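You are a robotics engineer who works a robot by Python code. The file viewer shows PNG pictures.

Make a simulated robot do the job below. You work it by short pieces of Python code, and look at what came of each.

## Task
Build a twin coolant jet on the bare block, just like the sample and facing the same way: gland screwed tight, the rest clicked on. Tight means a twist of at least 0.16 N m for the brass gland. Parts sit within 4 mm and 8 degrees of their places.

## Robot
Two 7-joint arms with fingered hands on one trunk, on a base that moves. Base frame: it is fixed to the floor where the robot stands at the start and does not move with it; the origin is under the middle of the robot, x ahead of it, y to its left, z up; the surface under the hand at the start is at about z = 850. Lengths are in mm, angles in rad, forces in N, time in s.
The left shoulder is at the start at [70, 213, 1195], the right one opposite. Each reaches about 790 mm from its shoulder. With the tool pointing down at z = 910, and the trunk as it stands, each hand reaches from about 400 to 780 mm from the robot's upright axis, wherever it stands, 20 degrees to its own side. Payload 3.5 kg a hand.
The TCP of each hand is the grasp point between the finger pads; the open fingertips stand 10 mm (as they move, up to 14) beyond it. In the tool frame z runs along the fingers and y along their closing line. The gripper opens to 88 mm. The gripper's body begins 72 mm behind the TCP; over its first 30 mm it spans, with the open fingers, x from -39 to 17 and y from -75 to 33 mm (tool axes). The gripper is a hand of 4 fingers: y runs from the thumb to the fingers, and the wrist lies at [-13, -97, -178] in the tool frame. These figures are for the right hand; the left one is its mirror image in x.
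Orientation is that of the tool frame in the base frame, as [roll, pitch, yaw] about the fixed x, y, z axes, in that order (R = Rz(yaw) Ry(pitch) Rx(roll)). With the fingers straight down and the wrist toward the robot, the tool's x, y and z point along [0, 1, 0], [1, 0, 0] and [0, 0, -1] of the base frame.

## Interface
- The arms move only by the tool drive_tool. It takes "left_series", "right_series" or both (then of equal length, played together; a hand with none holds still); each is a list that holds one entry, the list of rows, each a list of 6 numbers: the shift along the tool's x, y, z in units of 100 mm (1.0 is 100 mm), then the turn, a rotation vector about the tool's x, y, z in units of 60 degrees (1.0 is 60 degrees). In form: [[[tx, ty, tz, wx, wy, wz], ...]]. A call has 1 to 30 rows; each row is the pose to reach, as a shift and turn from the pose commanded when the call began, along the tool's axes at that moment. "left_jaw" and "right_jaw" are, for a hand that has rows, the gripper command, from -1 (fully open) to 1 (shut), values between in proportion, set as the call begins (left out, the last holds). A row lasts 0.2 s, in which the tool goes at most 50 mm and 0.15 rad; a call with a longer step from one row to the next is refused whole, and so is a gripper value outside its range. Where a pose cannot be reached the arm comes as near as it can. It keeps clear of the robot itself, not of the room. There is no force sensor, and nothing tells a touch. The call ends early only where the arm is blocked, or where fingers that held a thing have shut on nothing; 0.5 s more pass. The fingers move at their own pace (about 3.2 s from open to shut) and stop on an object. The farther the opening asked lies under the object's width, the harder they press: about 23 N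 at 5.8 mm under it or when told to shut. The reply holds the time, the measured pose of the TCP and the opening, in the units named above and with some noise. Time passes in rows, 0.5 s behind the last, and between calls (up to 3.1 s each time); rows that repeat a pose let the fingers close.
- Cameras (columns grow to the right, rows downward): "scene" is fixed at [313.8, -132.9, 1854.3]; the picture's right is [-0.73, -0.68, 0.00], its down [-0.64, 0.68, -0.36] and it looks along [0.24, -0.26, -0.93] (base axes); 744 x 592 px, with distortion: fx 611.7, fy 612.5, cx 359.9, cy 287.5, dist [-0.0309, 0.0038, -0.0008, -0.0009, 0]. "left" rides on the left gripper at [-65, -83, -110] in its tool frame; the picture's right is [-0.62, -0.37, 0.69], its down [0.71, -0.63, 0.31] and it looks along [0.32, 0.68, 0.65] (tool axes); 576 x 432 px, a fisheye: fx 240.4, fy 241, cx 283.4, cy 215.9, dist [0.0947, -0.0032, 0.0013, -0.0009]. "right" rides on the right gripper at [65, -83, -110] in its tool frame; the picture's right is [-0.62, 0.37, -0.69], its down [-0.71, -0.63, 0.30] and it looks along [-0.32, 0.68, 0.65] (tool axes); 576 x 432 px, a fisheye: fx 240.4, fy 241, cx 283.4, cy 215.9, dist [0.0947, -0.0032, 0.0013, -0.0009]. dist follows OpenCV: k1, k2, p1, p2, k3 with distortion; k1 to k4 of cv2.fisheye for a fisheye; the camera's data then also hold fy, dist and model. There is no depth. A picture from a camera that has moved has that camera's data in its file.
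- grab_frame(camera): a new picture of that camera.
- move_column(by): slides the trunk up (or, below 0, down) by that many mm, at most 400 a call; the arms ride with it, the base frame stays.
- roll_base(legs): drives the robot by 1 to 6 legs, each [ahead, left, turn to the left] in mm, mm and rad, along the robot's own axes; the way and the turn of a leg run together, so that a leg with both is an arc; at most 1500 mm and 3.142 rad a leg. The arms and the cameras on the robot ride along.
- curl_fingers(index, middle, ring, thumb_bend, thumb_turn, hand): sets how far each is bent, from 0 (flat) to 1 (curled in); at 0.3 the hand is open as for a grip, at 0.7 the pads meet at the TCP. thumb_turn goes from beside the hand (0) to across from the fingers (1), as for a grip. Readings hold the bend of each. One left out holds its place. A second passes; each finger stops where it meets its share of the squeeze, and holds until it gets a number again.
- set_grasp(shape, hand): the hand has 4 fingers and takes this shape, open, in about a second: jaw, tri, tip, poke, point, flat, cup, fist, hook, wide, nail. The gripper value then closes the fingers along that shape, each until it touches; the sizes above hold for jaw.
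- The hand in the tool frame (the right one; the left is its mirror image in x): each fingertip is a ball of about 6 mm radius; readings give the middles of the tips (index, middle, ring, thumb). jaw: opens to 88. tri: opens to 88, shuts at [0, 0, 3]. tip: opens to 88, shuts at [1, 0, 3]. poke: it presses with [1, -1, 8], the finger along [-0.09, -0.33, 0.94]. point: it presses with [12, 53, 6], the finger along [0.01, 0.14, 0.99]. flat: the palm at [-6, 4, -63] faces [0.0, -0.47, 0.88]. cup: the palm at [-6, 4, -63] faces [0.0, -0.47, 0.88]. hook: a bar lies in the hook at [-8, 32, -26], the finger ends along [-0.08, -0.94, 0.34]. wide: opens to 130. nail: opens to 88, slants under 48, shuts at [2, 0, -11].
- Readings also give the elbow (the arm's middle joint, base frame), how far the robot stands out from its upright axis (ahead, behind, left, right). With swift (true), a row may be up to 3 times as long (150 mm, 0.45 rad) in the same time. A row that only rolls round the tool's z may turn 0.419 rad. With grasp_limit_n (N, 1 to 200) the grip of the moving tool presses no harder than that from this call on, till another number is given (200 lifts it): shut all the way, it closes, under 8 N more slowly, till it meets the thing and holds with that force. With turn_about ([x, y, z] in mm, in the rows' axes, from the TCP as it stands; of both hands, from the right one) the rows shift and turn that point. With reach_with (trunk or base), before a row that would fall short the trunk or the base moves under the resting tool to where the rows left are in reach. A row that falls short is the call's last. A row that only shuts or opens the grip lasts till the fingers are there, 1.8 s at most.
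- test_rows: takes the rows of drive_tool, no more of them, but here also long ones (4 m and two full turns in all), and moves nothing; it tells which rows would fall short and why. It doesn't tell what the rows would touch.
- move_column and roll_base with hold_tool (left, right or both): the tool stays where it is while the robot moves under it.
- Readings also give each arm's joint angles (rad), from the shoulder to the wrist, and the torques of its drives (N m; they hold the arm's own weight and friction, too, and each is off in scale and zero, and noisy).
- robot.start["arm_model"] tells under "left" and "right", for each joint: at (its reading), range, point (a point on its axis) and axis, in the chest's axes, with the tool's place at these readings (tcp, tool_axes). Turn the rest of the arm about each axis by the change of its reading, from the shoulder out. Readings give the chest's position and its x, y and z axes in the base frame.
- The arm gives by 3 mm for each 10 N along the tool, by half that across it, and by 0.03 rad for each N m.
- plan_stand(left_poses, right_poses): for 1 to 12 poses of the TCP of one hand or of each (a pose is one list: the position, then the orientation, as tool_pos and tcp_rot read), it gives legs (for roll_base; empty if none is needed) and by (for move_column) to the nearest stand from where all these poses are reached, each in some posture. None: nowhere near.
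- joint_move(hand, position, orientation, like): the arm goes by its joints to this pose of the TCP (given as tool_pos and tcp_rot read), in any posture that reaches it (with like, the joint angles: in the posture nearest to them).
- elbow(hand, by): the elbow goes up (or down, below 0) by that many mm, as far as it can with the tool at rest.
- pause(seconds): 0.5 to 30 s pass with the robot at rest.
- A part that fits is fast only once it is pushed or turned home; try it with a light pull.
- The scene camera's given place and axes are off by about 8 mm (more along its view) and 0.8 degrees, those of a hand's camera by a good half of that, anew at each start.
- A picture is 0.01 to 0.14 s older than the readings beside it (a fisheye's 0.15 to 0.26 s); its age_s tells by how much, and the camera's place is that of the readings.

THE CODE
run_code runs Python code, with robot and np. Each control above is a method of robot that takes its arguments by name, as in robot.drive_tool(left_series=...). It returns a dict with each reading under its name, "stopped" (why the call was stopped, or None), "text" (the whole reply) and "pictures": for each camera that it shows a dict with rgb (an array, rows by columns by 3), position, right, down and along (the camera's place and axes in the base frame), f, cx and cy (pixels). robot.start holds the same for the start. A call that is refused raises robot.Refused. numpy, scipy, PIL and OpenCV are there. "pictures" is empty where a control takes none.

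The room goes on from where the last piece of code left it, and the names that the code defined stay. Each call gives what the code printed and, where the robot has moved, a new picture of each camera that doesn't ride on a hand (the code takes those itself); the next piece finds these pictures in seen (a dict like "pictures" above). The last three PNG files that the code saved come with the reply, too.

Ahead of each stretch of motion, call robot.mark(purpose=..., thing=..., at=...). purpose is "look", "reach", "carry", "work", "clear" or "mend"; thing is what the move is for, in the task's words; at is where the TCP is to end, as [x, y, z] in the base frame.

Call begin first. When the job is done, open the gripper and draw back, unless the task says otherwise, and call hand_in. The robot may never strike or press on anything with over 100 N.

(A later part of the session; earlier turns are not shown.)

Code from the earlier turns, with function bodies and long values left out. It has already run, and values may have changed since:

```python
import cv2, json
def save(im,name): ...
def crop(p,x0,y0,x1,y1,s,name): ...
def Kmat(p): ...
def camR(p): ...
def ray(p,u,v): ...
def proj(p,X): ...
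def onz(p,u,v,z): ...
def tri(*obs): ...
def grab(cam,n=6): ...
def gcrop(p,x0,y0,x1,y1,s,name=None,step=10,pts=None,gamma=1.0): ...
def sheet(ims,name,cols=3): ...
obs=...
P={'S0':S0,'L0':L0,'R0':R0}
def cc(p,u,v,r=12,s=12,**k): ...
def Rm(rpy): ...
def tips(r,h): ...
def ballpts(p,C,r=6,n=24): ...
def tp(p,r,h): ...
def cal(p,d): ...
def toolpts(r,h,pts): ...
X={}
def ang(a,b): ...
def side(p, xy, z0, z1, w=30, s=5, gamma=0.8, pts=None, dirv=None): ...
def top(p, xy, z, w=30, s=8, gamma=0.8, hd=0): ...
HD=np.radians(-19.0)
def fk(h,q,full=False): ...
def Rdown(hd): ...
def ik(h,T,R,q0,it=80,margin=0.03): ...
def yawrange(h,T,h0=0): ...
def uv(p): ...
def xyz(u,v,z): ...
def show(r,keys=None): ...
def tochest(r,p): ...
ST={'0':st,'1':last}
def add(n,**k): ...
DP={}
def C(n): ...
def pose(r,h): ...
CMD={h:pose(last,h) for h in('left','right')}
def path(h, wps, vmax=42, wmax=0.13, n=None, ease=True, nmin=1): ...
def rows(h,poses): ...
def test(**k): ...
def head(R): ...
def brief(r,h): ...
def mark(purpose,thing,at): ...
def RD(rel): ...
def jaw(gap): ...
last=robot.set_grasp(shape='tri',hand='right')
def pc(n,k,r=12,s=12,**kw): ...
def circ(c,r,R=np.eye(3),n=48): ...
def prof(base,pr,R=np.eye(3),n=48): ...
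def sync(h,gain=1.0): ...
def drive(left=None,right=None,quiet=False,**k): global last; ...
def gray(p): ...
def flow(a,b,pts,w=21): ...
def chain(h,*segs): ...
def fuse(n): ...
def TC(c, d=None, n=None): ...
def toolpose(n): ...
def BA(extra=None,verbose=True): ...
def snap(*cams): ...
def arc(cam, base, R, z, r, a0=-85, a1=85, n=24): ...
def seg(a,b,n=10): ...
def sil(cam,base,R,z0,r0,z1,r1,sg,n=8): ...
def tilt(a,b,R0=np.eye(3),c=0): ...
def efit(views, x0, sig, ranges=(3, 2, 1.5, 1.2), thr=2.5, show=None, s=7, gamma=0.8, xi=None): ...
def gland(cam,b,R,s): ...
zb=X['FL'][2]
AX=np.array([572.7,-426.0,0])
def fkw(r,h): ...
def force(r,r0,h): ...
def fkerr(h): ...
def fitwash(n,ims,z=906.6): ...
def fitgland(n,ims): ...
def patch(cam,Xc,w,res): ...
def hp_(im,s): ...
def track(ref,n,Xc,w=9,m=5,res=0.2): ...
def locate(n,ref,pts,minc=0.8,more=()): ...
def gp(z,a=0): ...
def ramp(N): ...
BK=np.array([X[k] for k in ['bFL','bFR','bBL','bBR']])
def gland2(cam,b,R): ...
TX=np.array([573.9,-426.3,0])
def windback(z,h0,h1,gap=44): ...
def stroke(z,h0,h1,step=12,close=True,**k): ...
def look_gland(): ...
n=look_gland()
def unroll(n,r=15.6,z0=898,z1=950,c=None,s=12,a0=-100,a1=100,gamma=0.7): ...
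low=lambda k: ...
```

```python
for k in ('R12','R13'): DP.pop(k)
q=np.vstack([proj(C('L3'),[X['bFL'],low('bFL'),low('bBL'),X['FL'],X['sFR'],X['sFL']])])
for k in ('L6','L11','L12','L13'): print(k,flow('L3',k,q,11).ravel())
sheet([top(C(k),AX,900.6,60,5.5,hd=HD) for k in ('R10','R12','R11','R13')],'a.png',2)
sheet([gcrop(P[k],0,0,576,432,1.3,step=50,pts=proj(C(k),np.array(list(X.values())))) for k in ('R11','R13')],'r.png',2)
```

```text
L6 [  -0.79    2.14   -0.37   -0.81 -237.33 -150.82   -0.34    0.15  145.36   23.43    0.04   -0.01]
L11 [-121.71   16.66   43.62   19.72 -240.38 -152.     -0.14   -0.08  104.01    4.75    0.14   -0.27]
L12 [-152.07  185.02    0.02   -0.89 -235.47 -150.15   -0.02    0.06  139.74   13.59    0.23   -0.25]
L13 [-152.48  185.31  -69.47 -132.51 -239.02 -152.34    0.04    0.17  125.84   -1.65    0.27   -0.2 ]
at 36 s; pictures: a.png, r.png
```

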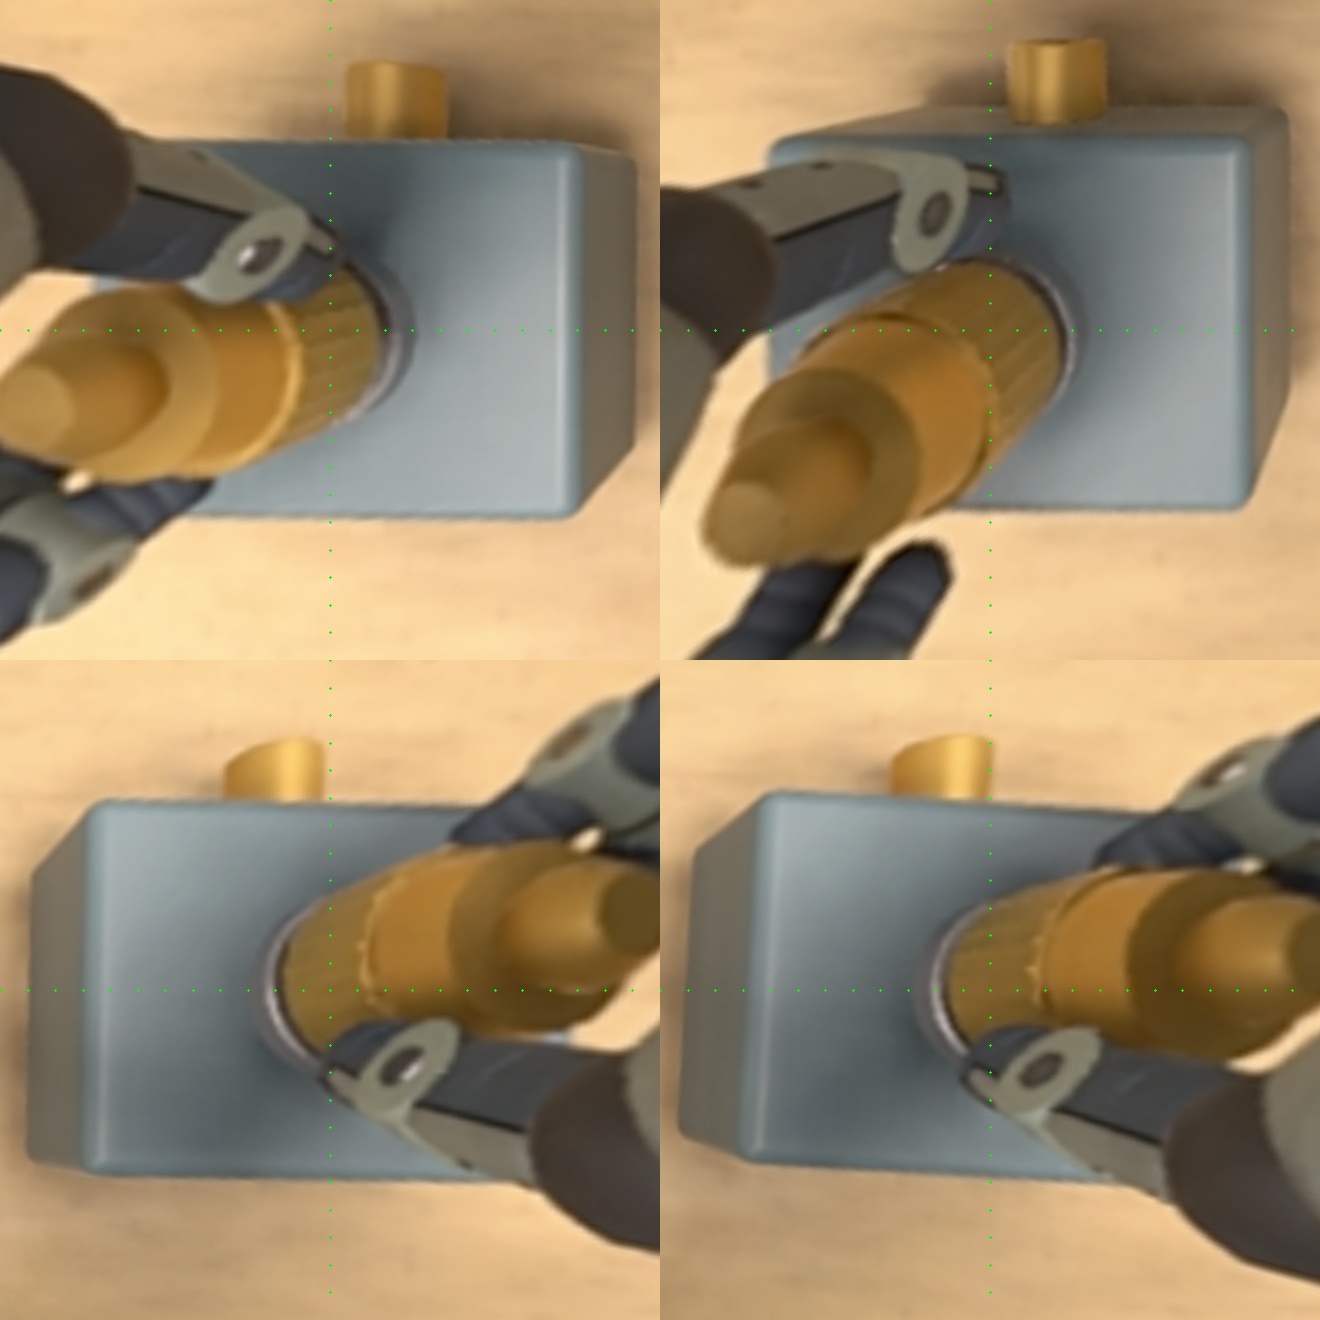

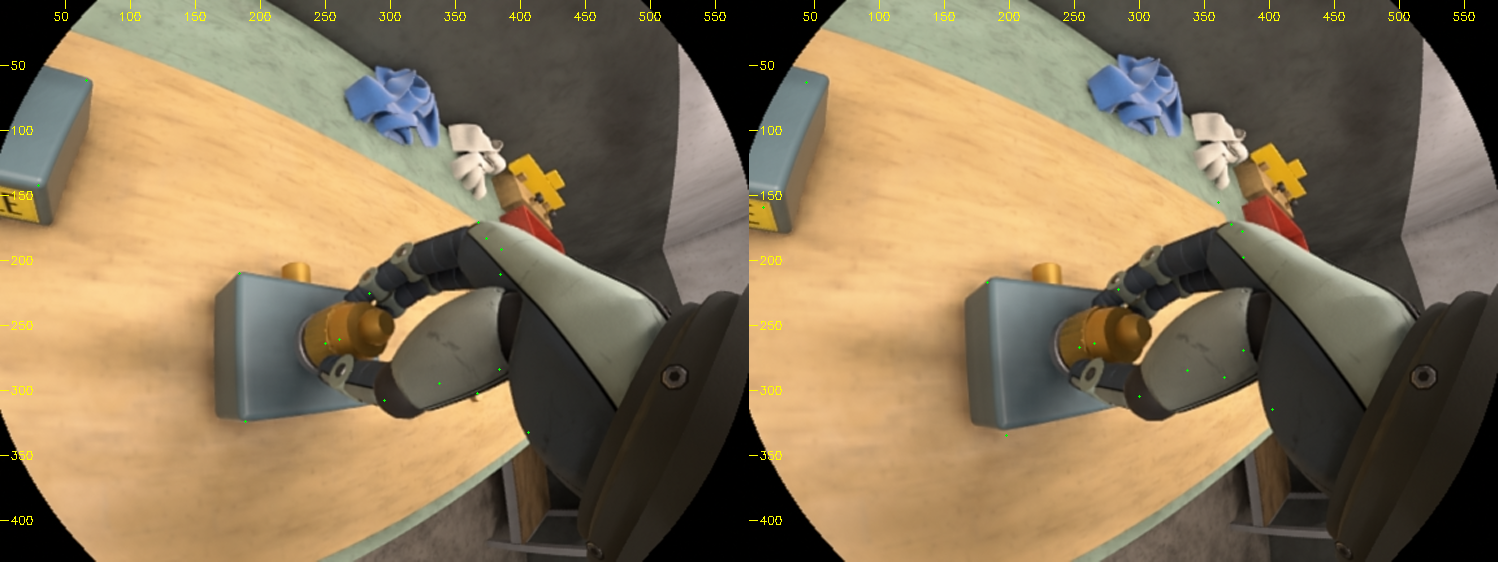

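```python
n=snap('right','left')
print(P['R'+n]['position'],P['R13']['position'],P['R'+n]['along'],P['R13']['along'])
sheet([gcrop(P[k],0,0,576,432,1.3,step=50,pts=proj(C(k),np.array(list(X.values())))) for k in ('R13','R'+n)],'r.png',2)
sheet([gcrop(P[k],505,112,565,172,8,pts=proj(C('L3'),np.vstack([BK,low('bFL'),low('bBL')]))) for k in ('L6','L11','L'+n)],'l.png',3)
```

```text
snap 14
[ 596.03 -324.41 1033.9 ] [ 596.03 -324.41 1033.9 ] [ 0.01 -0.76 -0.65] [ 0.01 -0.76 -0.65]
at 36 s; pictures: r.png, l.png
```

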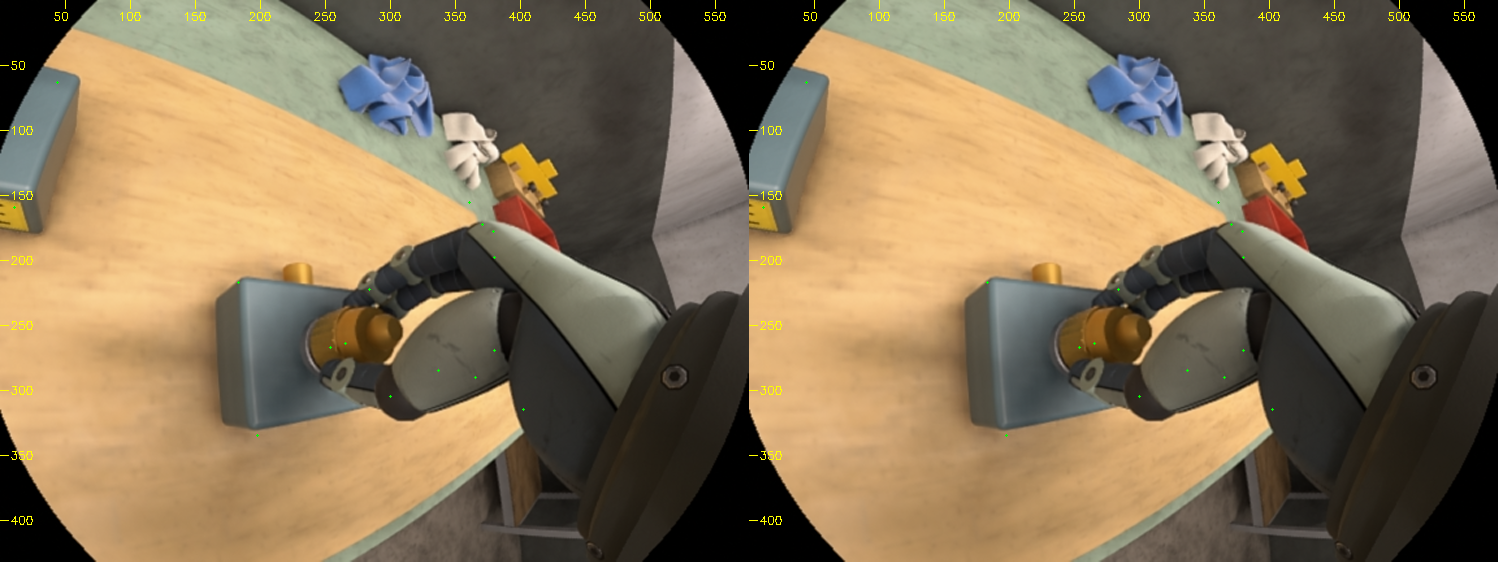

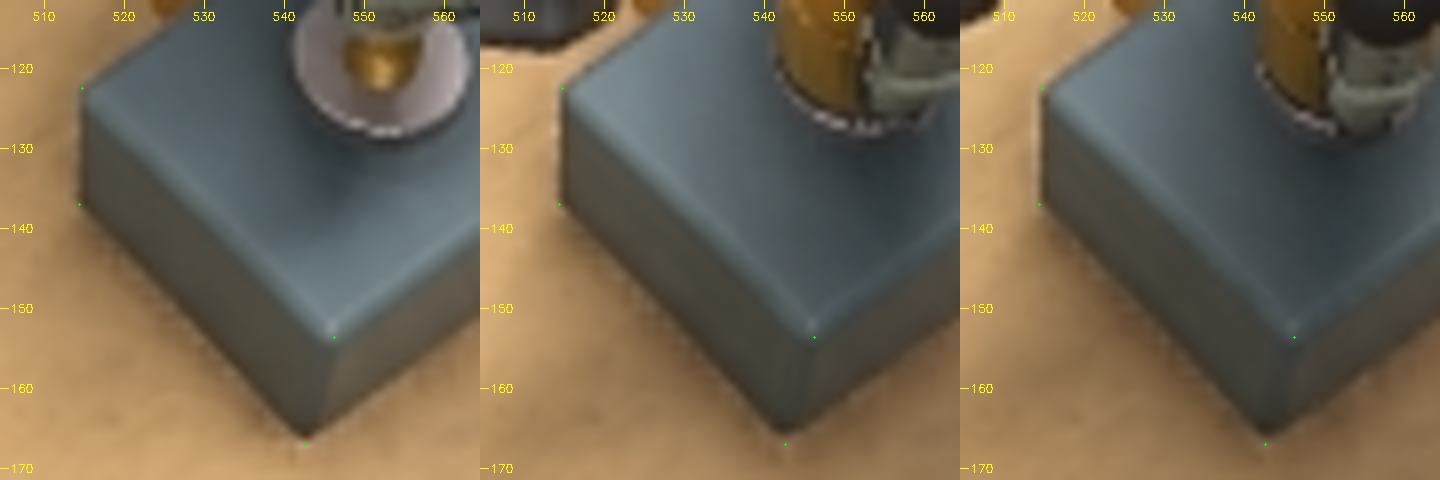

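```python
def ramp(N):
    v=np.ones(N+1);v[0]=v[-2]=0.5;v[-1]=0.06;return np.cumsum(v)/v.sum()
TX=np.array([573.7,-425.9,0])
windback(923.5,-45,165)
n=snap('right')
def washfit(n,ims=None):
    return efit([(C(n),lambda c,x:[arc(c,x[:3],np.eye(3),0,16.03,-65,55,40)],[])],[*AX[:2],906.6],[2,2,0.1],show=ims,ranges=(1.5,1.2,1))
locate('R'+n,'R12',['bFR','bBR',low('bFR'),low('bBR'),xyz(uv(AX)[0]+50,uv(AX)[1]-7,882),'sBR'],0.75)
sheet([side(C(k),AX,876,960,22,12) for k in ('R12','R'+n)],'a.png',2)
```

```text
right t 40.8 pos [ 571.5 -427.8  925.9] err [-2.2 -1.9  2.4] rot err [-0.37  0.07  0.01] hd 146.0 gap 44.3 
  tips [[8.1, 28.3, 4.3], [-7.9, 27.9, 3.0], [-21.5, -6.1, -46.1], [0.4, -29.1, 2.2]] bend [0.49, 0.49, 0.95, 0.5, 1.0] 
  q [1.833, -0.07, 0.234, 0.934, -0.634, -1.477, -2.068] tau [16.74, 0.38, 1.18, -3.55, -0.33, -0.26, 0.1] chest z 1195.0
   {"right joints allow a turn about the tool's z of": [4.189, -1.222]}
snap 15
R15 ncc [np.float64(0.99), np.float64(0.98), np.float64(0.99), np.float64(0.94), np.float64(0.97), np.float64(0.99)] DP [-0.49  0.61  0.5  -0.28 -0.03 -0.05] sd [0.4  0.47 0.37 0.19 0.12 0.11] res [0.7  0.22 0.58 0.24 0.5  1.87] tool [ 572.63 -427.45  924.1 ]
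at 41 s; pictures: scene, a.png
```

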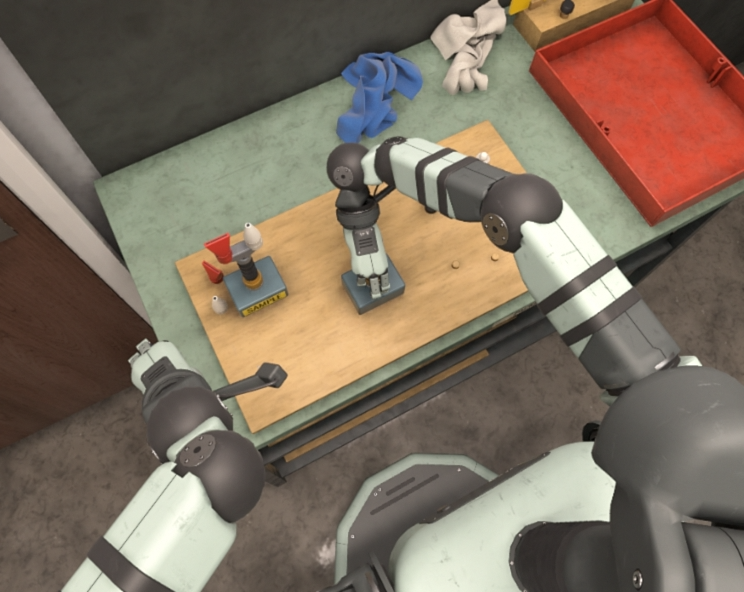

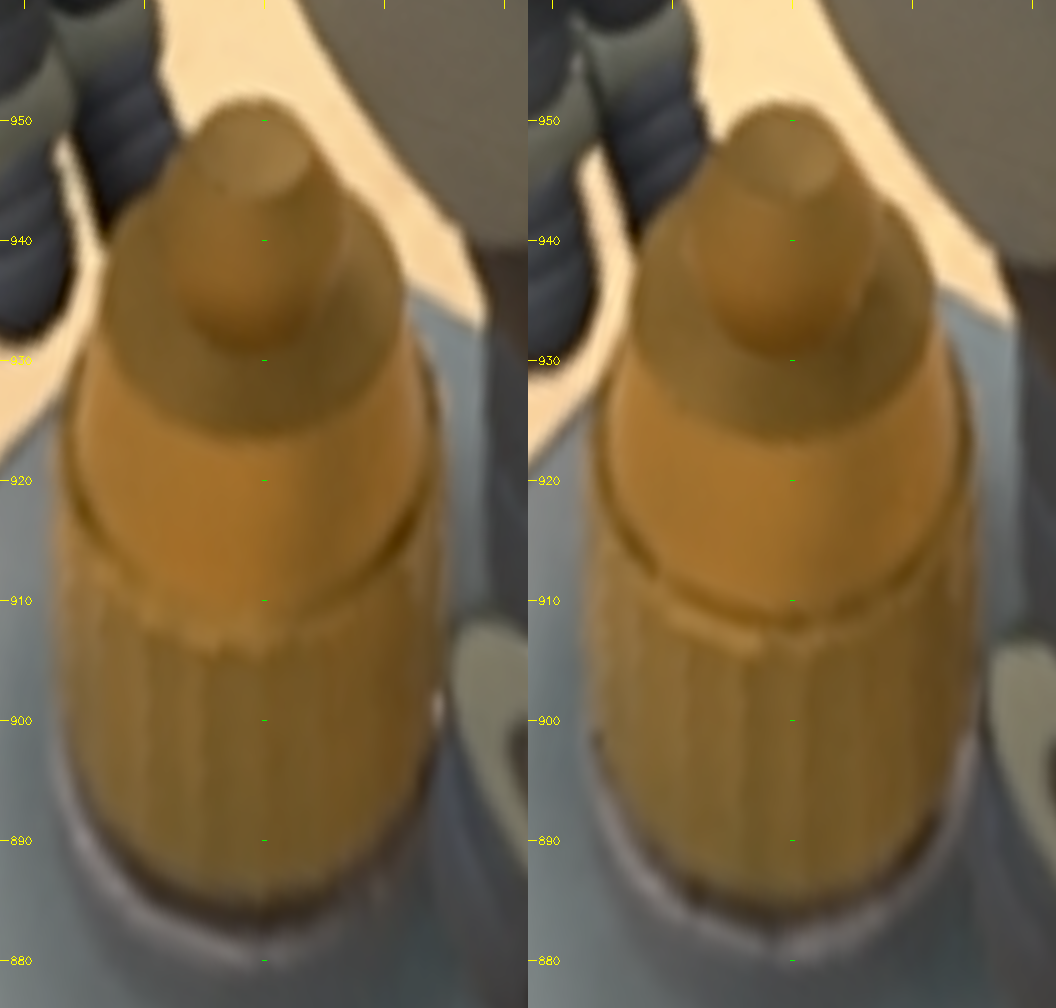

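```python
TX=np.array([574.0,-425.5,0])
stroke(922,165,-45)
n=look_gland()
```

```text
right t 46.5 pos [ 572.8 -427.8  924.3] err [-1.2 -2.3  2.3] rot err [-0.23  0.14  0.07] hd -63.9 gap 19.9 
  tips [[8.1, 15.4, 4.0], [-8.0, 16.5, 2.9], [-20.7, -4.4, -55.1], [0.3, -18.8, 1.5]] bend [0.6, 0.6, 1.0, 0.59, 1.0] 
  q [2.126, -0.255, 0.703, 1.716, 1.107, -0.099, 1.012] tau [11.68, 2.32, 2.01, -1.83, 0.29, -0.04, 0.05] chest z 1194.8
   {"right joints allow a turn about the tool's z of": [0.524, -4.887]}
snap 16
[[ 70.  69.  68.  68.  68.  70.  72.  72.  75.  95. 116.  93.  82.  93. 101. 102.]
 [ 78.  76.  75.  73.  72.  71.  70.  70.  71.  90. 108.  82.  66.  71.  76.  75.]
 [ 79.  77.  76.  74.  72.  70.  69.  68.  70.  87. 103.  72.  46.  39.  34.  30.]]
at 47 s; pictures: scene, a.png
```

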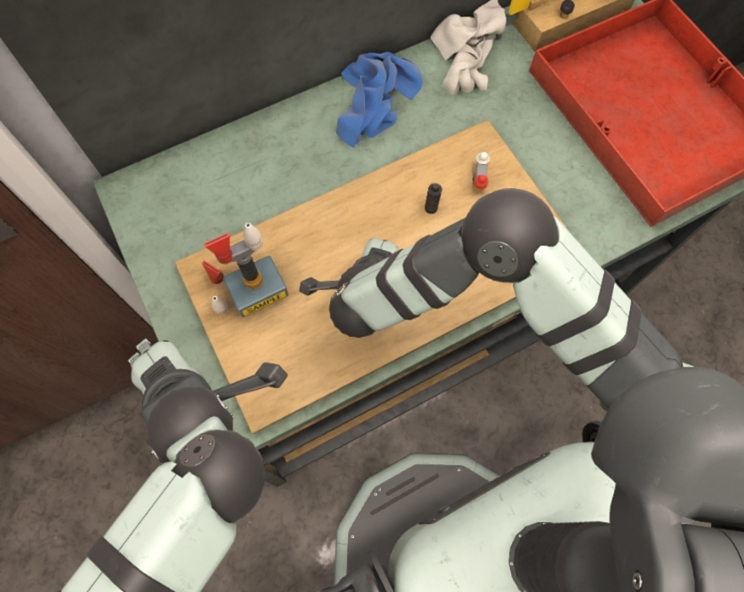

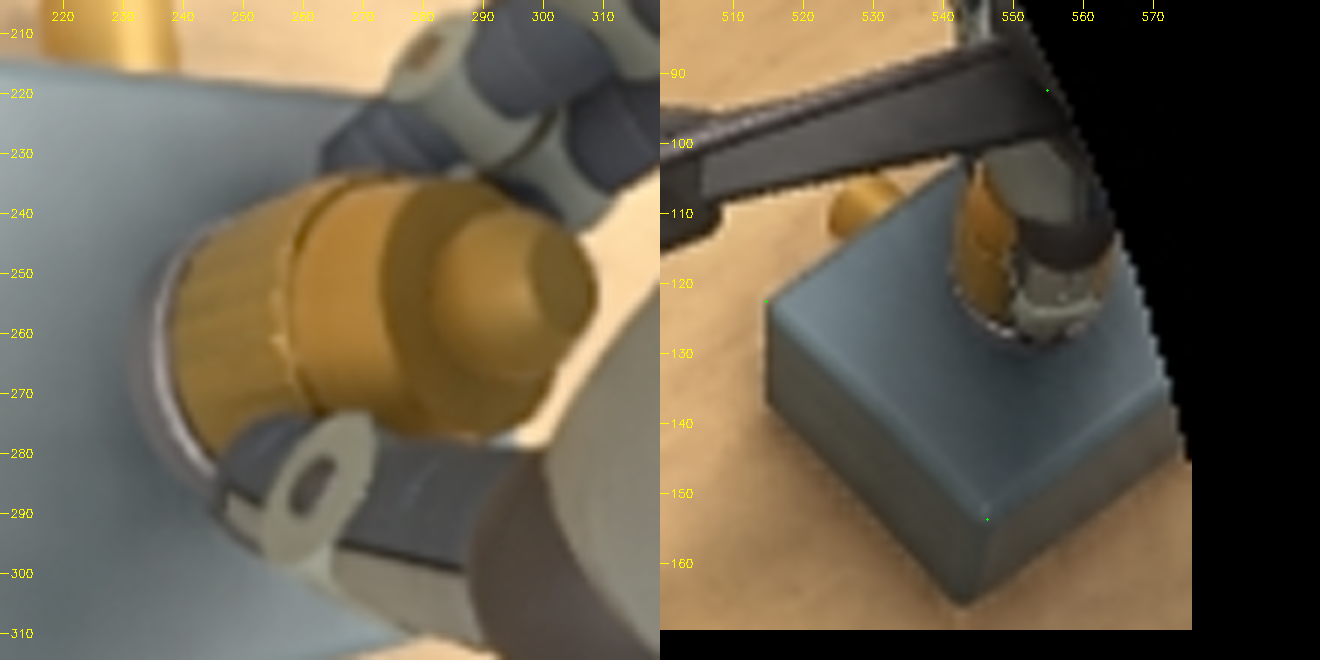

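```python
windback(922,-45,165)
na=snap('right')
stroke(921,165,-45)
nb=look_gland()
def knurl(n,c=None):
    cam=C(n);t,R=toolpose(n)
    zt=945.0
    x=efit([(cam,lambda c,x:[arc(c,x,np.eye(3),28,12.63,-110,110,30),arc(c,x,np.eye(3),39.1,4.95,-180,165,24)],[])],[*t[:2],908.5],[3,3,0.1],ranges=(4,3,2,1.2))
    u=unroll(n,15.4,x[2]+1,x[2]+20,c=x*[1,1,0],s=6,a0=-70,a1=50).astype(float).mean(2)
    u=u-cv2.GaussianBlur(u,(0,0),10);return cv2.cvtColor(cv2.resize(np.clip(128+u*14,0,255).astype(np.uint8),None,fx=4,fy=1),cv2.COLOR_GRAY2RGB)
sheet([knurl(k) for k in ('R12','R13','R15','R16','R'+na,'R'+nb)],'l.png',1)
```

```text
right t 51.6 pos [ 572.5 -425.2  924. ] err [-1.5  0.3  2. ] rot err [-0.26  0.13  0.18] hd 146.2 gap 44.5 
  tips [[7.5, 28.0, 3.2], [-7.3, 29.2, 3.7], [-20.6, -6.0, -47.3], [-0.2, -29.0, 2.4]] bend [0.5, 0.5, 0.95, 0.5, 1.0] 
  q [1.831, -0.073, 0.23, 0.935, -0.63, -1.468, -2.073] tau [17.22, 1.17, 1.01, -3.21, -0.38, -0.17, 0.07] chest z 1195.1
   {"right joints allow a turn about the tool's z of": [4.189, -1.222]}
snap 17
right t 57.3 pos [ 570.2 -427.6  922.8] err [-3.8 -2.1  1.8] rot err [-0.29 -0.01 -0.04] hd -64.0 gap 21.4 
  tips [[7.3, 17.6, 2.3], [-7.0, 16.2, 3.0], [-21.1, -4.2, -54.5], [0.3, -18.4, 2.0]] bend [0.6, 0.61, 1.0, 0.57, 1.0] 
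  q [2.117, -0.251, 0.707, 1.719, 1.112, -0.087, 1.016] tau [13.27, 3.16, 2.64, -2.59, 0.25, 0.89, 0.17] chest z 1194.6
   {"right joints allow a turn about the tool's z of": [0.524, -4.887]}
snap 18
[[ 68.  67.  65.  65.  67.  69.  70.  70.  88. 137. 114.  94.  92.  96.  98.  99.]
 [ 75.  73.  71.  70.  70.  70.  69.  67.  83. 129. 102.  76.  71.  72.  72.  73.]
 [ 76.  75.  73.  71.  69.  69.  68.  65.  80. 123.  90.  55.  38.  32.  29.  29.]]
fit [ 571.63 -426.09  908.55] 
 sd [0.08 0.14 0.11] rms px 0.27 n 52
fit [ 572.21 -428.86  908.52] 
 sd [0.07 0.14 0.1 ] rms px 0.30 n 53
fit [ 571.91 -426.32  908.53] 
 sd [0.08 0.13 0.11] rms px 0.26 n 54
fit [ 572.06 -428.59  908.48] 
 sd [0.08 0.14 0.1 ] rms px 0.32 n 53
fit [ 571.52 -424.72  908.63] 
 sd [0.1  0.2  0.19] rms px 0.34 n 52
fit [ 571.08 -428.08  908.48] 
 sd [0.07 0.14 0.1 ] rms px 0.26 n 52
at 57 s; pictures: scene, a.png, l.png
```

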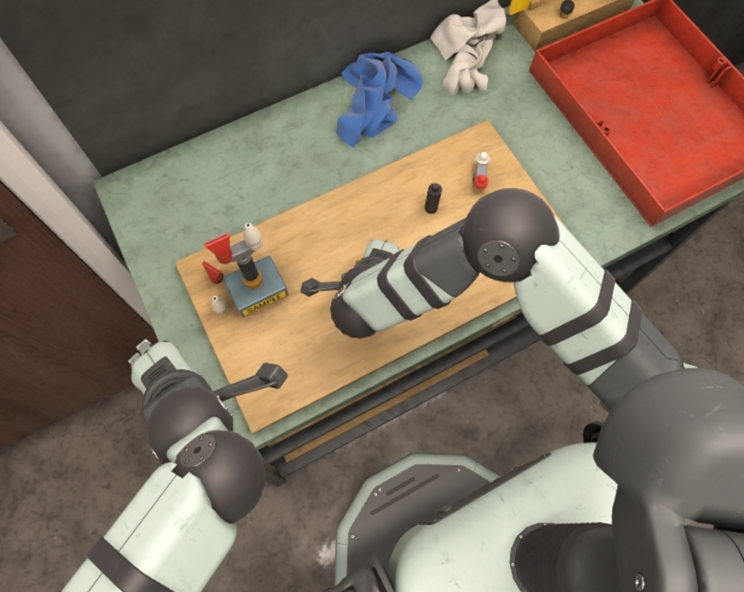

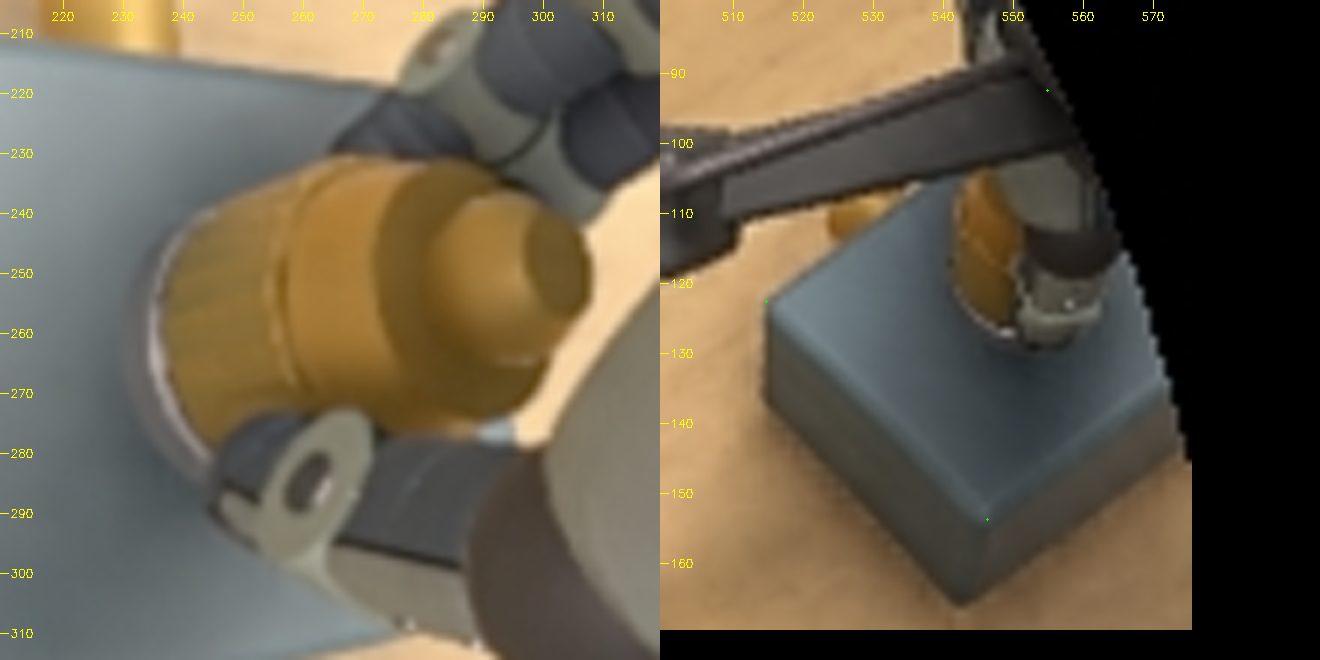

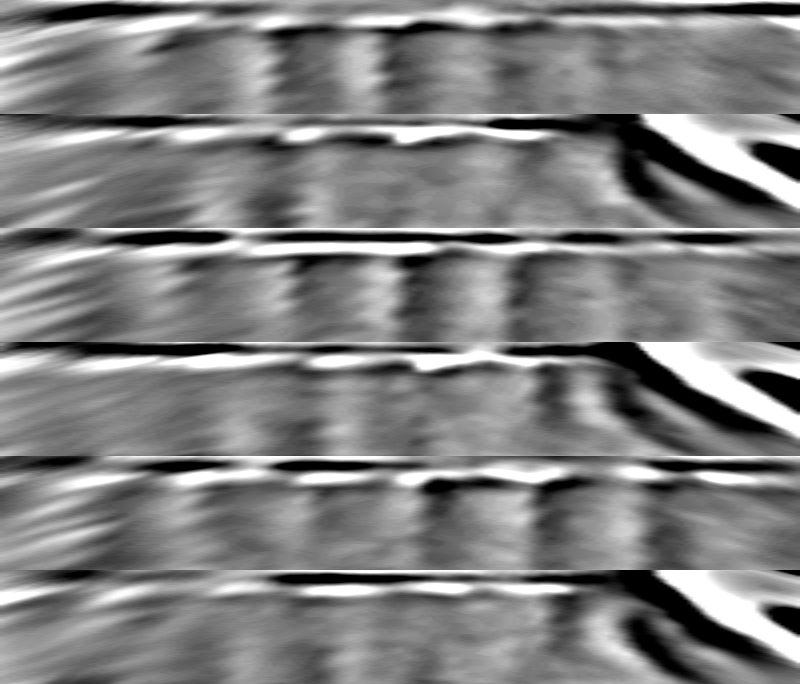

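```python
def wrench(r,r0,h,pt=(0,0,3)):
    T,R,p,a=fk(h,r[h+'_joint angles'],True);A=np.array(r['chest axes']).T;T=T+R@np.array(pt,float)
    J=np.hstack([np.cross(a,T-p)/1000@A.T,a@A.T]);dt=np.array(r[h+'_joint torques'])-(r0[h+'_joint torques'] if isinstance(r0,dict) else r0);w=1/np.array([.8,.8,.4,.4,.15,.12,.05])
    M=np.vstack([J*w[:,None],np.diag([1/30,1/30,1/30,1/.08,1/.08,1/2])]);y=np.concatenate([dt*w,np.zeros(6)])
    return np.linalg.lstsq(M,y,rcond=None)[0],np.sqrt(np.diag(np.linalg.inv(M.T@M)))
print(wrench(ST['18'],ST['16'],'right'));print(wrench(ST['13'],ST['16'],'right'));print(wrench(ST['11'],ST['16'],'right'))
```

```text
(array([ 3.37,  0.67,  2.04, -0.  , -0.04,  0.05]), array([0.84, 0.77, 1.56, 0.08, 0.08, 0.07]))
(array([-4.48, -0.72,  1.58,  0.  , -0.  , -0.01]), array([0.84, 0.77, 1.56, 0.08, 0.08, 0.07]))
(array([ 0.49, -0.93, -1.53,  0.02, -0.  ,  0.08]), array([0.92, 0.75, 1.64, 0.08, 0.08, 0.08]))
at 57 s; pictures: none, as the robot has not moved
```

```python
windback(921.5,-45,165)
na=snap('right','left')
def gfeat(h,q):
    T,R,p,a=fk(h,q,True);g=np.array([0,0,9.81]);F=[]
    def mass(c,upto): return [np.cross(a[i],c-p[i])@g/1000*(i<upto) for i in range(7)]
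    F.append(mass(p[6],7))
    for k in range(3): F.append([np.cross(a[i],R[:,k]*50)@g/1000 for i in range(7)])
    F+=[mass(p[5],5),mass(p[4],4),mass(p[3],3)]
    return np.hstack([np.array(F).T,np.eye(7)])
GW=1/np.array([.8,.8,.4,.4,.15,.12,.05])
def gfit(h,rs):
    A=np.vstack([gfeat(h,r[h+'_joint angles'])*GW[:,None] for r in rs]+[np.diag([.3,3,3,3,.5,.3,.3]+list(GW))]);y=np.concatenate([np.array(r[h+'_joint torques'])*GW for r in rs]+[np.zeros(14)])
    c=np.linalg.lstsq(A,y,rcond=None)[0];print(c,'\nres',np.array([np.array(r[h+'_joint torques'])-gfeat(h,r[h+'_joint angles'])@c for r in rs]).std(0));return c
GM={'right':gfit('right',[ST[k] for k in ['0','1','3','4','6','7','12','15','17',na,'16']])}
def wr(r,h,pt=(0,0,3)): return wrench(r,gfeat(h,r[h+'_joint angles'])@GM[h],h,pt)[0]
for k in ['3','4','6','7','9','10','11','12','13','15','16','17','18',na]: print(k,wr(ST[k],'right'))
sheet([knurl(k) for k in ('R12','R15','R17','R'+na)],'l.png',1)
sheet([side(C(k),AX,876,960,22,8) for k in ('R12','R15','R17','R'+na)],'a.png',4)
```

```text
right t 62.2 pos [ 573.3 -427.1  922.8] err [-0.7 -1.6  1.3] rot err [-0.06  0.22  0.01] hd 146.0 gap 43.9 
  tips [[7.2, 27.1, 4.1], [-7.0, 28.5, 3.1], [-20.4, -6.0, -47.4], [-0.3, -29.3, 2.4]] bend [0.5, 0.5, 0.95, 0.5, 1.0] 
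  q [1.822, -0.07, 0.236, 0.927, -0.628, -1.475, -2.075] tau [16.53, 0.32, 0.9, -3.64, -0.42, -0.3, 0.01] chest z 1194.7
   {"right joints allow a turn about the tool's z of": [4.189, -1.222]}
snap 19
[ 1.24 -0.08  0.05  0.   -0.72  1.47  2.66  0.19 -0.21 -0.18  0.25 -0.17 -0.03  0.06] 
res [0.58 0.42 0.17 0.24 0.09 0.09 0.04]
3 [ 0.13  0.29 -0.62  0.02 -0.01  0.06]
4 [ 0.16 -0.18  0.44  0.01 -0.01  0.05]
6 [-0.08  0.18  0.97 -0.   -0.   -0.02]
7 [ 0.31 -0.17  1.34 -0.   -0.    0.03]
9 [ 1.59 -2.33  1.92  0.01 -0.    0.  ]
10 [ 0.52 -1.02 -1.88 -0.01  0.01  0.01]
11 [-0.1  -0.64 -2.7   0.    0.    0.02]
12 [-0.25  0.31 -0.29 -0.    0.   -0.08]
13 [-5.03 -0.44  0.14 -0.01 -0.   -0.06]
15 [-0.03 -0.22  0.45 -0.01  0.01 -0.06]
16 [-0.53  0.24 -1.5  -0.01 -0.   -0.06]
17 [ 0.14 -0.34  0.01  0.01 -0.01 -0.05]
18 [ 2.91  0.83  0.41 -0.01 -0.03 -0.  ]
19 [ 0.21 -0.7  -0.03 -0.01  0.    0.06]
fit [ 571.63 -426.09  908.55] 
 sd [0.08 0.14 0.11] rms px 0.27 n 52
fit [ 571.91 -426.32  908.53] 
 sd [0.08 0.13 0.11] rms px 0.26 n 54
fit [ 571.52 -424.72  908.63] 
 sd [0.1  0.2  0.19] rms px 0.34 n 52
fit [ 572.33 -428.96  908.29] 
 sd [0.12 0.3  0.29] rms px 0.42 n 53
at 62 s; pictures: scene, l.png, a.png
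```

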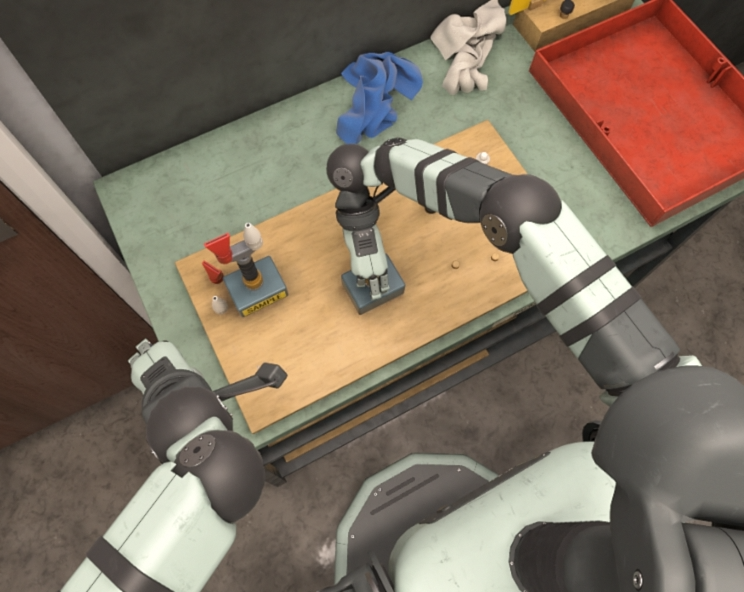

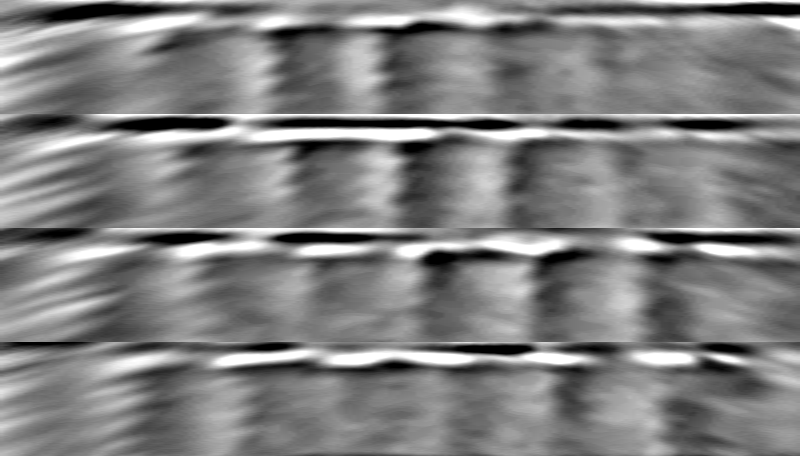

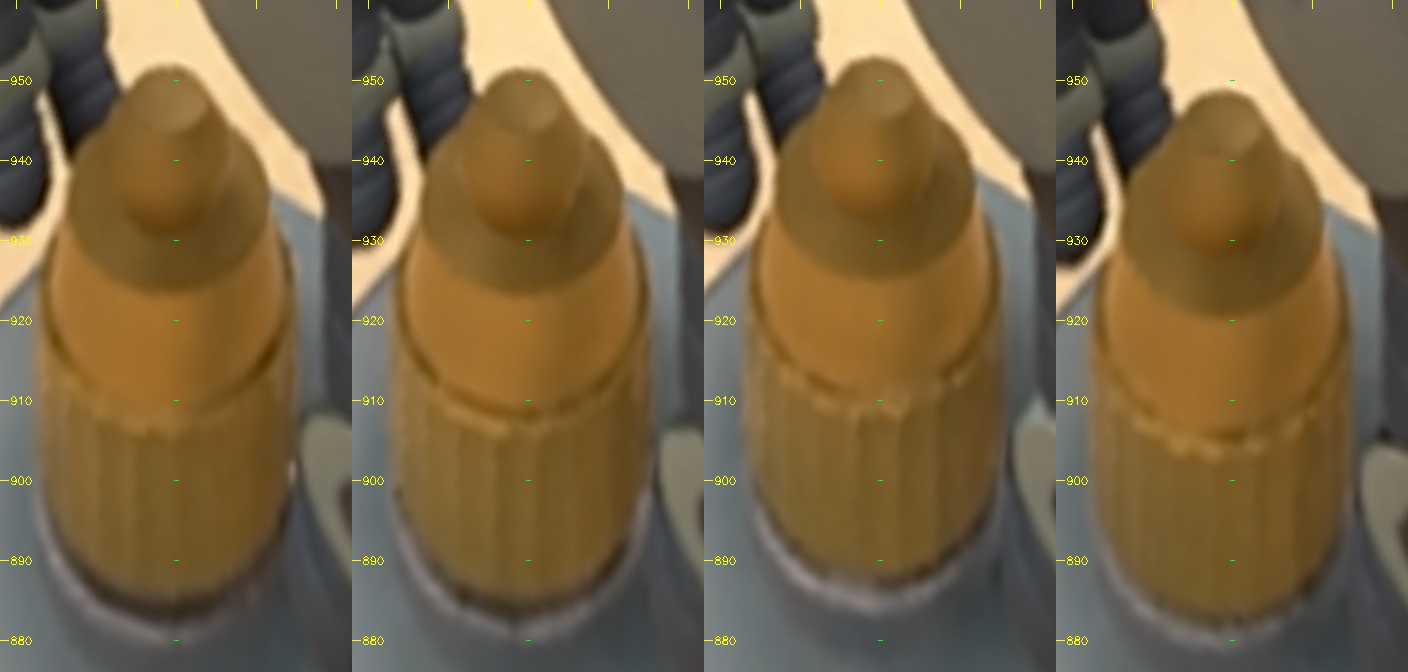

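```python
def blockshift(n):
    o=[]
    for k in ('bBL',low('bFL')):
        p=X[k] if isinstance(k,str) else k;q,c=track('L19',n,p,w=8,m=6);o.append((np.round(q-proj(C(n),p)[0],1).tolist(),round(c,2)))
    return o
TX=np.array([573.6,-425.6,0]);hcur=165
for i,h1 in enumerate((110,55,5,-45)):
    stroke(921-0.2*i,hcur,h1,close=(i==0),step=11);hcur=h1
    n=snap('right','left');W=wr(last,'right');bs=blockshift('L'+n);print('WRENCH',W,bs)
    if W[5]<-0.2 or max(np.abs(b[0]).max() for b in bs if b[1]>0.7 or True)>2.5: break
n=look_gland()
```

```text
right t 65.5 pos [ 573.7 -426.9  922.5] err [ 0.1 -1.3  1.5] rot err [-0.26  0.11 -0.16] hd 90.8 gap 19.8 
  tips [[7.0, 16.7, 3.3], [-6.8, 16.2, 2.6], [-21.6, -3.0, -54.7], [-1.2, -20.1, 2.5]] bend [0.6, 0.61, 1.0, 0.6, 1.0] 
  q [2.032, 0.178, 0.323, 1.447, -0.347, -0.794, -1.658] tau [15.56, 0.55, 1.85, -1.83, -0.69, -0.62, 0.08] chest z 1194.2
   {"right joints allow a turn about the tool's z of": [3.316, -1.92]}
snap 20
WRENCH [-2.75 -0.92  1.48  0.01 -0.01  0.05] [([-0.5, 0.7], np.float64(0.97)), ([-0.6, 0.6], np.float64(0.95))]
right t 67.5 pos [ 573.3 -426.2  922.4] err [-0.3 -0.6  1.6] rot err [-0.23  0.02 -0.06] hd 35.9 gap 20.0 
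  tips [[7.0, 16.7, 3.3], [-8.2, 15.5, 3.1], [-21.6, -3.0, -54.7], [-0.8, -18.6, 1.7]] bend [0.6, 0.61, 1.0, 0.6, 1.0] 
  q [2.182, 0.274, 0.387, 1.895, -0.07, 0.021, -1.021] tau [13.04, -0.77, 2.63, -0.39, -0.56, -0.33, 0.15] chest z 1194.4
   {"right joints allow a turn about the tool's z of": [2.269, -3.142]}
snap 21
WRENCH [-3.03  0.65 -0.24 -0.   -0.   -0.08] [([0.0, -0.2], np.float64(0.96)), ([-0.2, -0.1], np.float64(0.94))]
right t 69.3 pos [ 572.6 -427.   921. ] err [-1.  -1.4  0.4] rot err [-0.27 -0.14  0.09] hd -13.9 gap 19.6 
  tips [[7.0, 16.7, 3.3], [-8.2, 15.5, 3.1], [-21.6, -3.0, -54.7], [1.3, -19.0, 2.7]] bend [0.6, 0.61, 1.0, 0.58, 1.0] 
  q [2.211, 0.033, 0.578, 2.016, 0.578, 0.387, 0.133] tau [12.09, 0.55, 3.25, -1.36, -0.43, 0.07, 0.13] chest z 1194.7
   {"right joints allow a turn about the tool's z of": [1.396, -4.014]}
snap 22
WRENCH [-0.79  1.93 -0.98 -0.01  0.01 -0.09] [([0.1, -0.2], np.float64(0.97)), ([-0.1, -0.1], np.float64(0.94))]
right t 71.1 pos [ 571.2 -427.4  921.5] err [-2.4 -1.8  1.1] rot err [-0.31 -0.09  0.3 ] hd -63.7 gap 20.0 
  tips [[7.0, 16.7, 3.3], [-8.2, 15.5, 3.1], [-21.6, -3.0, -54.7], [-0.4, -19.0, 2.7]] bend [0.6, 0.61, 1.0, 0.6, 1.0] 
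  q [2.112, -0.248, 0.714, 1.719, 1.121, -0.08, 1.014] tau [12.14, 1.78, 3.41, -2.04, -0.11, 0.03, 0.09] chest z 1194.6
   {"right joints allow a turn about the tool's z of": [0.524, -4.887]}
snap 23
WRENCH [-0.76  2.95  0.56 -0.01 -0.   -0.08] [([0.0, -0.2], np.float64(0.95)), ([0.0, 0.0], np.float64(0.94))]
snap 24
[[ 69.  66.  65.  64.  64.  66.  68.  70.  71.  73.  88. 118. 113.  97.  95.  97.]
 [ 76.  74.  72.  70.  69.  68.  68.  69.  69.  70.  83. 108.  98.  75.  70.  71.]
 [ 77.  74.  72.  71.  69.  68.  68.  68.  68.  68.  79.  99.  79.  46.  31.  28.]]
at 71 s; pictures: scene, a.png
```

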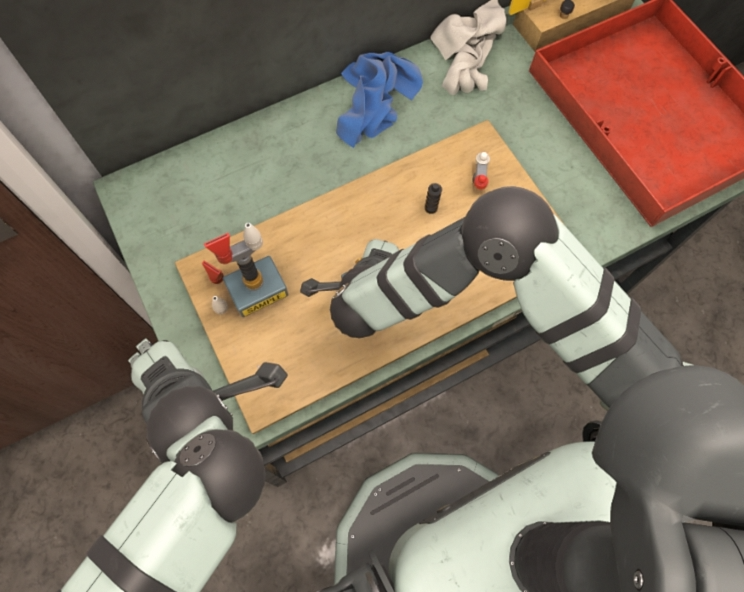

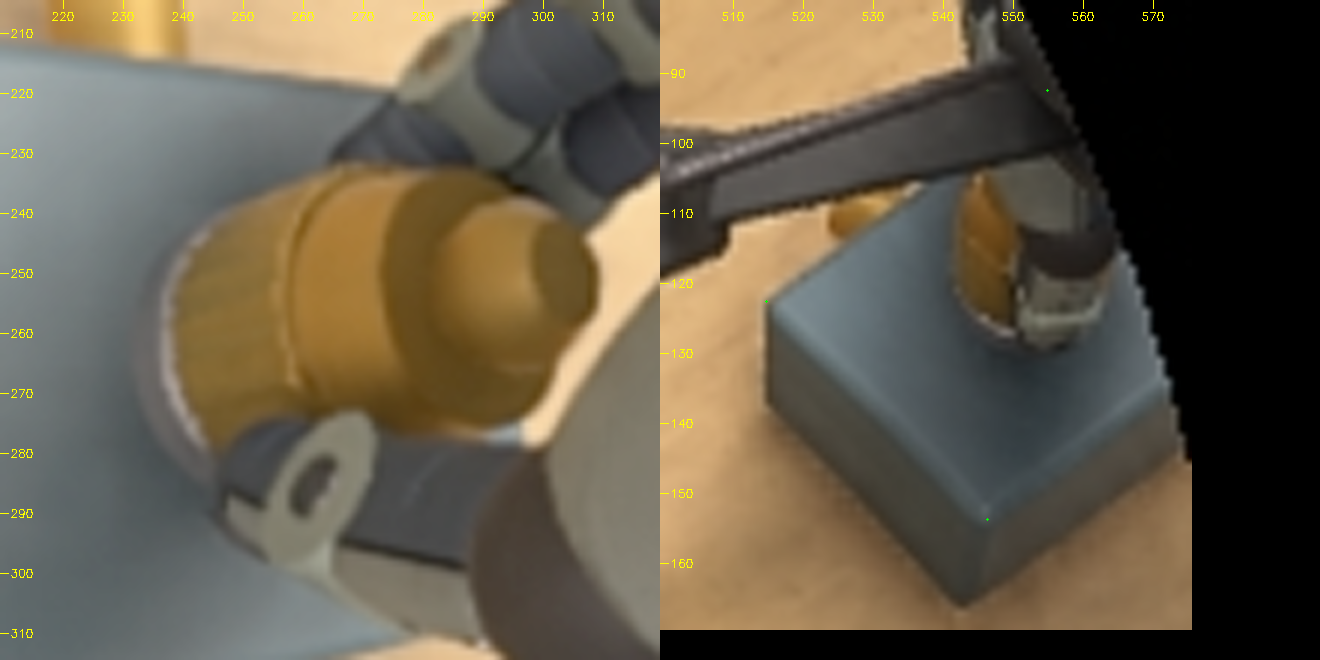

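```python
TX=np.array([573.9,-425.9,0])
windback(921,-45,165)
na=snap('right','left')
sheet([knurl(k) for k in ('R17','R19','R20','R21','R22','R23','R'+na)],'l.png',1)
locate('R17','R15',['bFR','bBR',low('bFR'),low('bBR'),xyz(uv(AX)[0]+50,uv(AX)[1]-7,882),'sBR'],0.75)
for k in ('R19','R'+na): locate(k,'R17',['bFR','bBR',low('bFR'),low('bBR'),xyz(uv(AX)[0]+50,uv(AX)[1]-7,882),'sBR'],0.75)
sheet([side(C(k),AX,876,960,22,8) for k in ('R15','R17','R19','R'+na)],'a.png',4)
```

```text
right t 76.2 pos [ 571.9 -426.2  922. ] err [-2.  -0.3  1. ] rot err [-0.35  0.21 -0.05] hd 146.0 gap 44.6 
  tips [[6.7, 28.0, 3.5], [-7.6, 28.5, 2.9], [-21.1, -6.7, -46.6], [-0.5, -28.9, 2.7]] bend [0.5, 0.5, 0.95, 0.5, 1.0] 
  q [1.831, -0.075, 0.234, 0.937, -0.611, -1.47, -2.087] tau [16.7, 0.86, 1.27, -3.62, -0.33, -0.24, 0.09] chest z 1192.1
   {"right joints allow a turn about the tool's z of": [4.189, -1.222]}
snap 25
fit [ 571.52 -424.72  908.63] 
 sd [0.1  0.2  0.19] rms px 0.34 n 52
fit [ 572.33 -428.96  908.29] 
 sd [0.12 0.3  0.29] rms px 0.42 n 53
fit [ 572.36 -428.24  908.44] 
 sd [0.11 0.13 0.12] rms px 0.34 n 53
fit [ 571.68 -427.06  908.43] 
 sd [0.18 0.07 0.13] rms px 0.31 n 52
fit [ 571.47 -425.61  908.15] 
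 sd [0.29 0.36 0.41] rms px 0.43 n 53
fit [ 572.12 -426.45  908.23] 
 sd [0.11 0.39 0.36] rms px 0.43 n 53
fit [ 571.82 -426.96  908.43] 
 sd [0.08 0.15 0.13] rms px 0.31 n 54
R17 ncc [np.float64(0.99), np.float64(0.98), np.float64(0.99), np.float64(0.98), np.float64(0.98), np.float64(0.99)] DP [-1.46  0.   -0.25 -0.18 -0.08  0.14] sd [0.46 0.39 0.33 0.15 0.14 0.1 ] res [0.31 0.35 0.29 0.06 0.29 3.43] tool [ 572.91 -427.14  922.52]
R19 ncc [np.float64(0.99), np.float64(0.95), np.float64(0.98), np.float64(0.92), np.float64(0.91), np.float64(0.99)] DP [-0.08 -0.16  1.09  0.02  0.02  0.1 ] sd [0.39 0.29 0.46 0.12 0.12 0.12] res [2.33 0.12 1.47 0.48 2.11 4.5 ] tool [ 571.9  -427.29  921.44]
R25 ncc [np.float64(0.99), np.float64(0.98), np.float64(0.99), np.float64(0.96), np.float64(0.95), np.float64(0.99)] DP [-0.96  0.27 -1.04 -0.18 -0.01  0.04] sd [0.34 0.34 0.29 0.12 0.11 0.07] res [0.17 0.02 0.23 0.22 0.28 0.41] tool [ 572.48 -427.67  921.66]
at 76 s; pictures: scene, l.png, a.png
```

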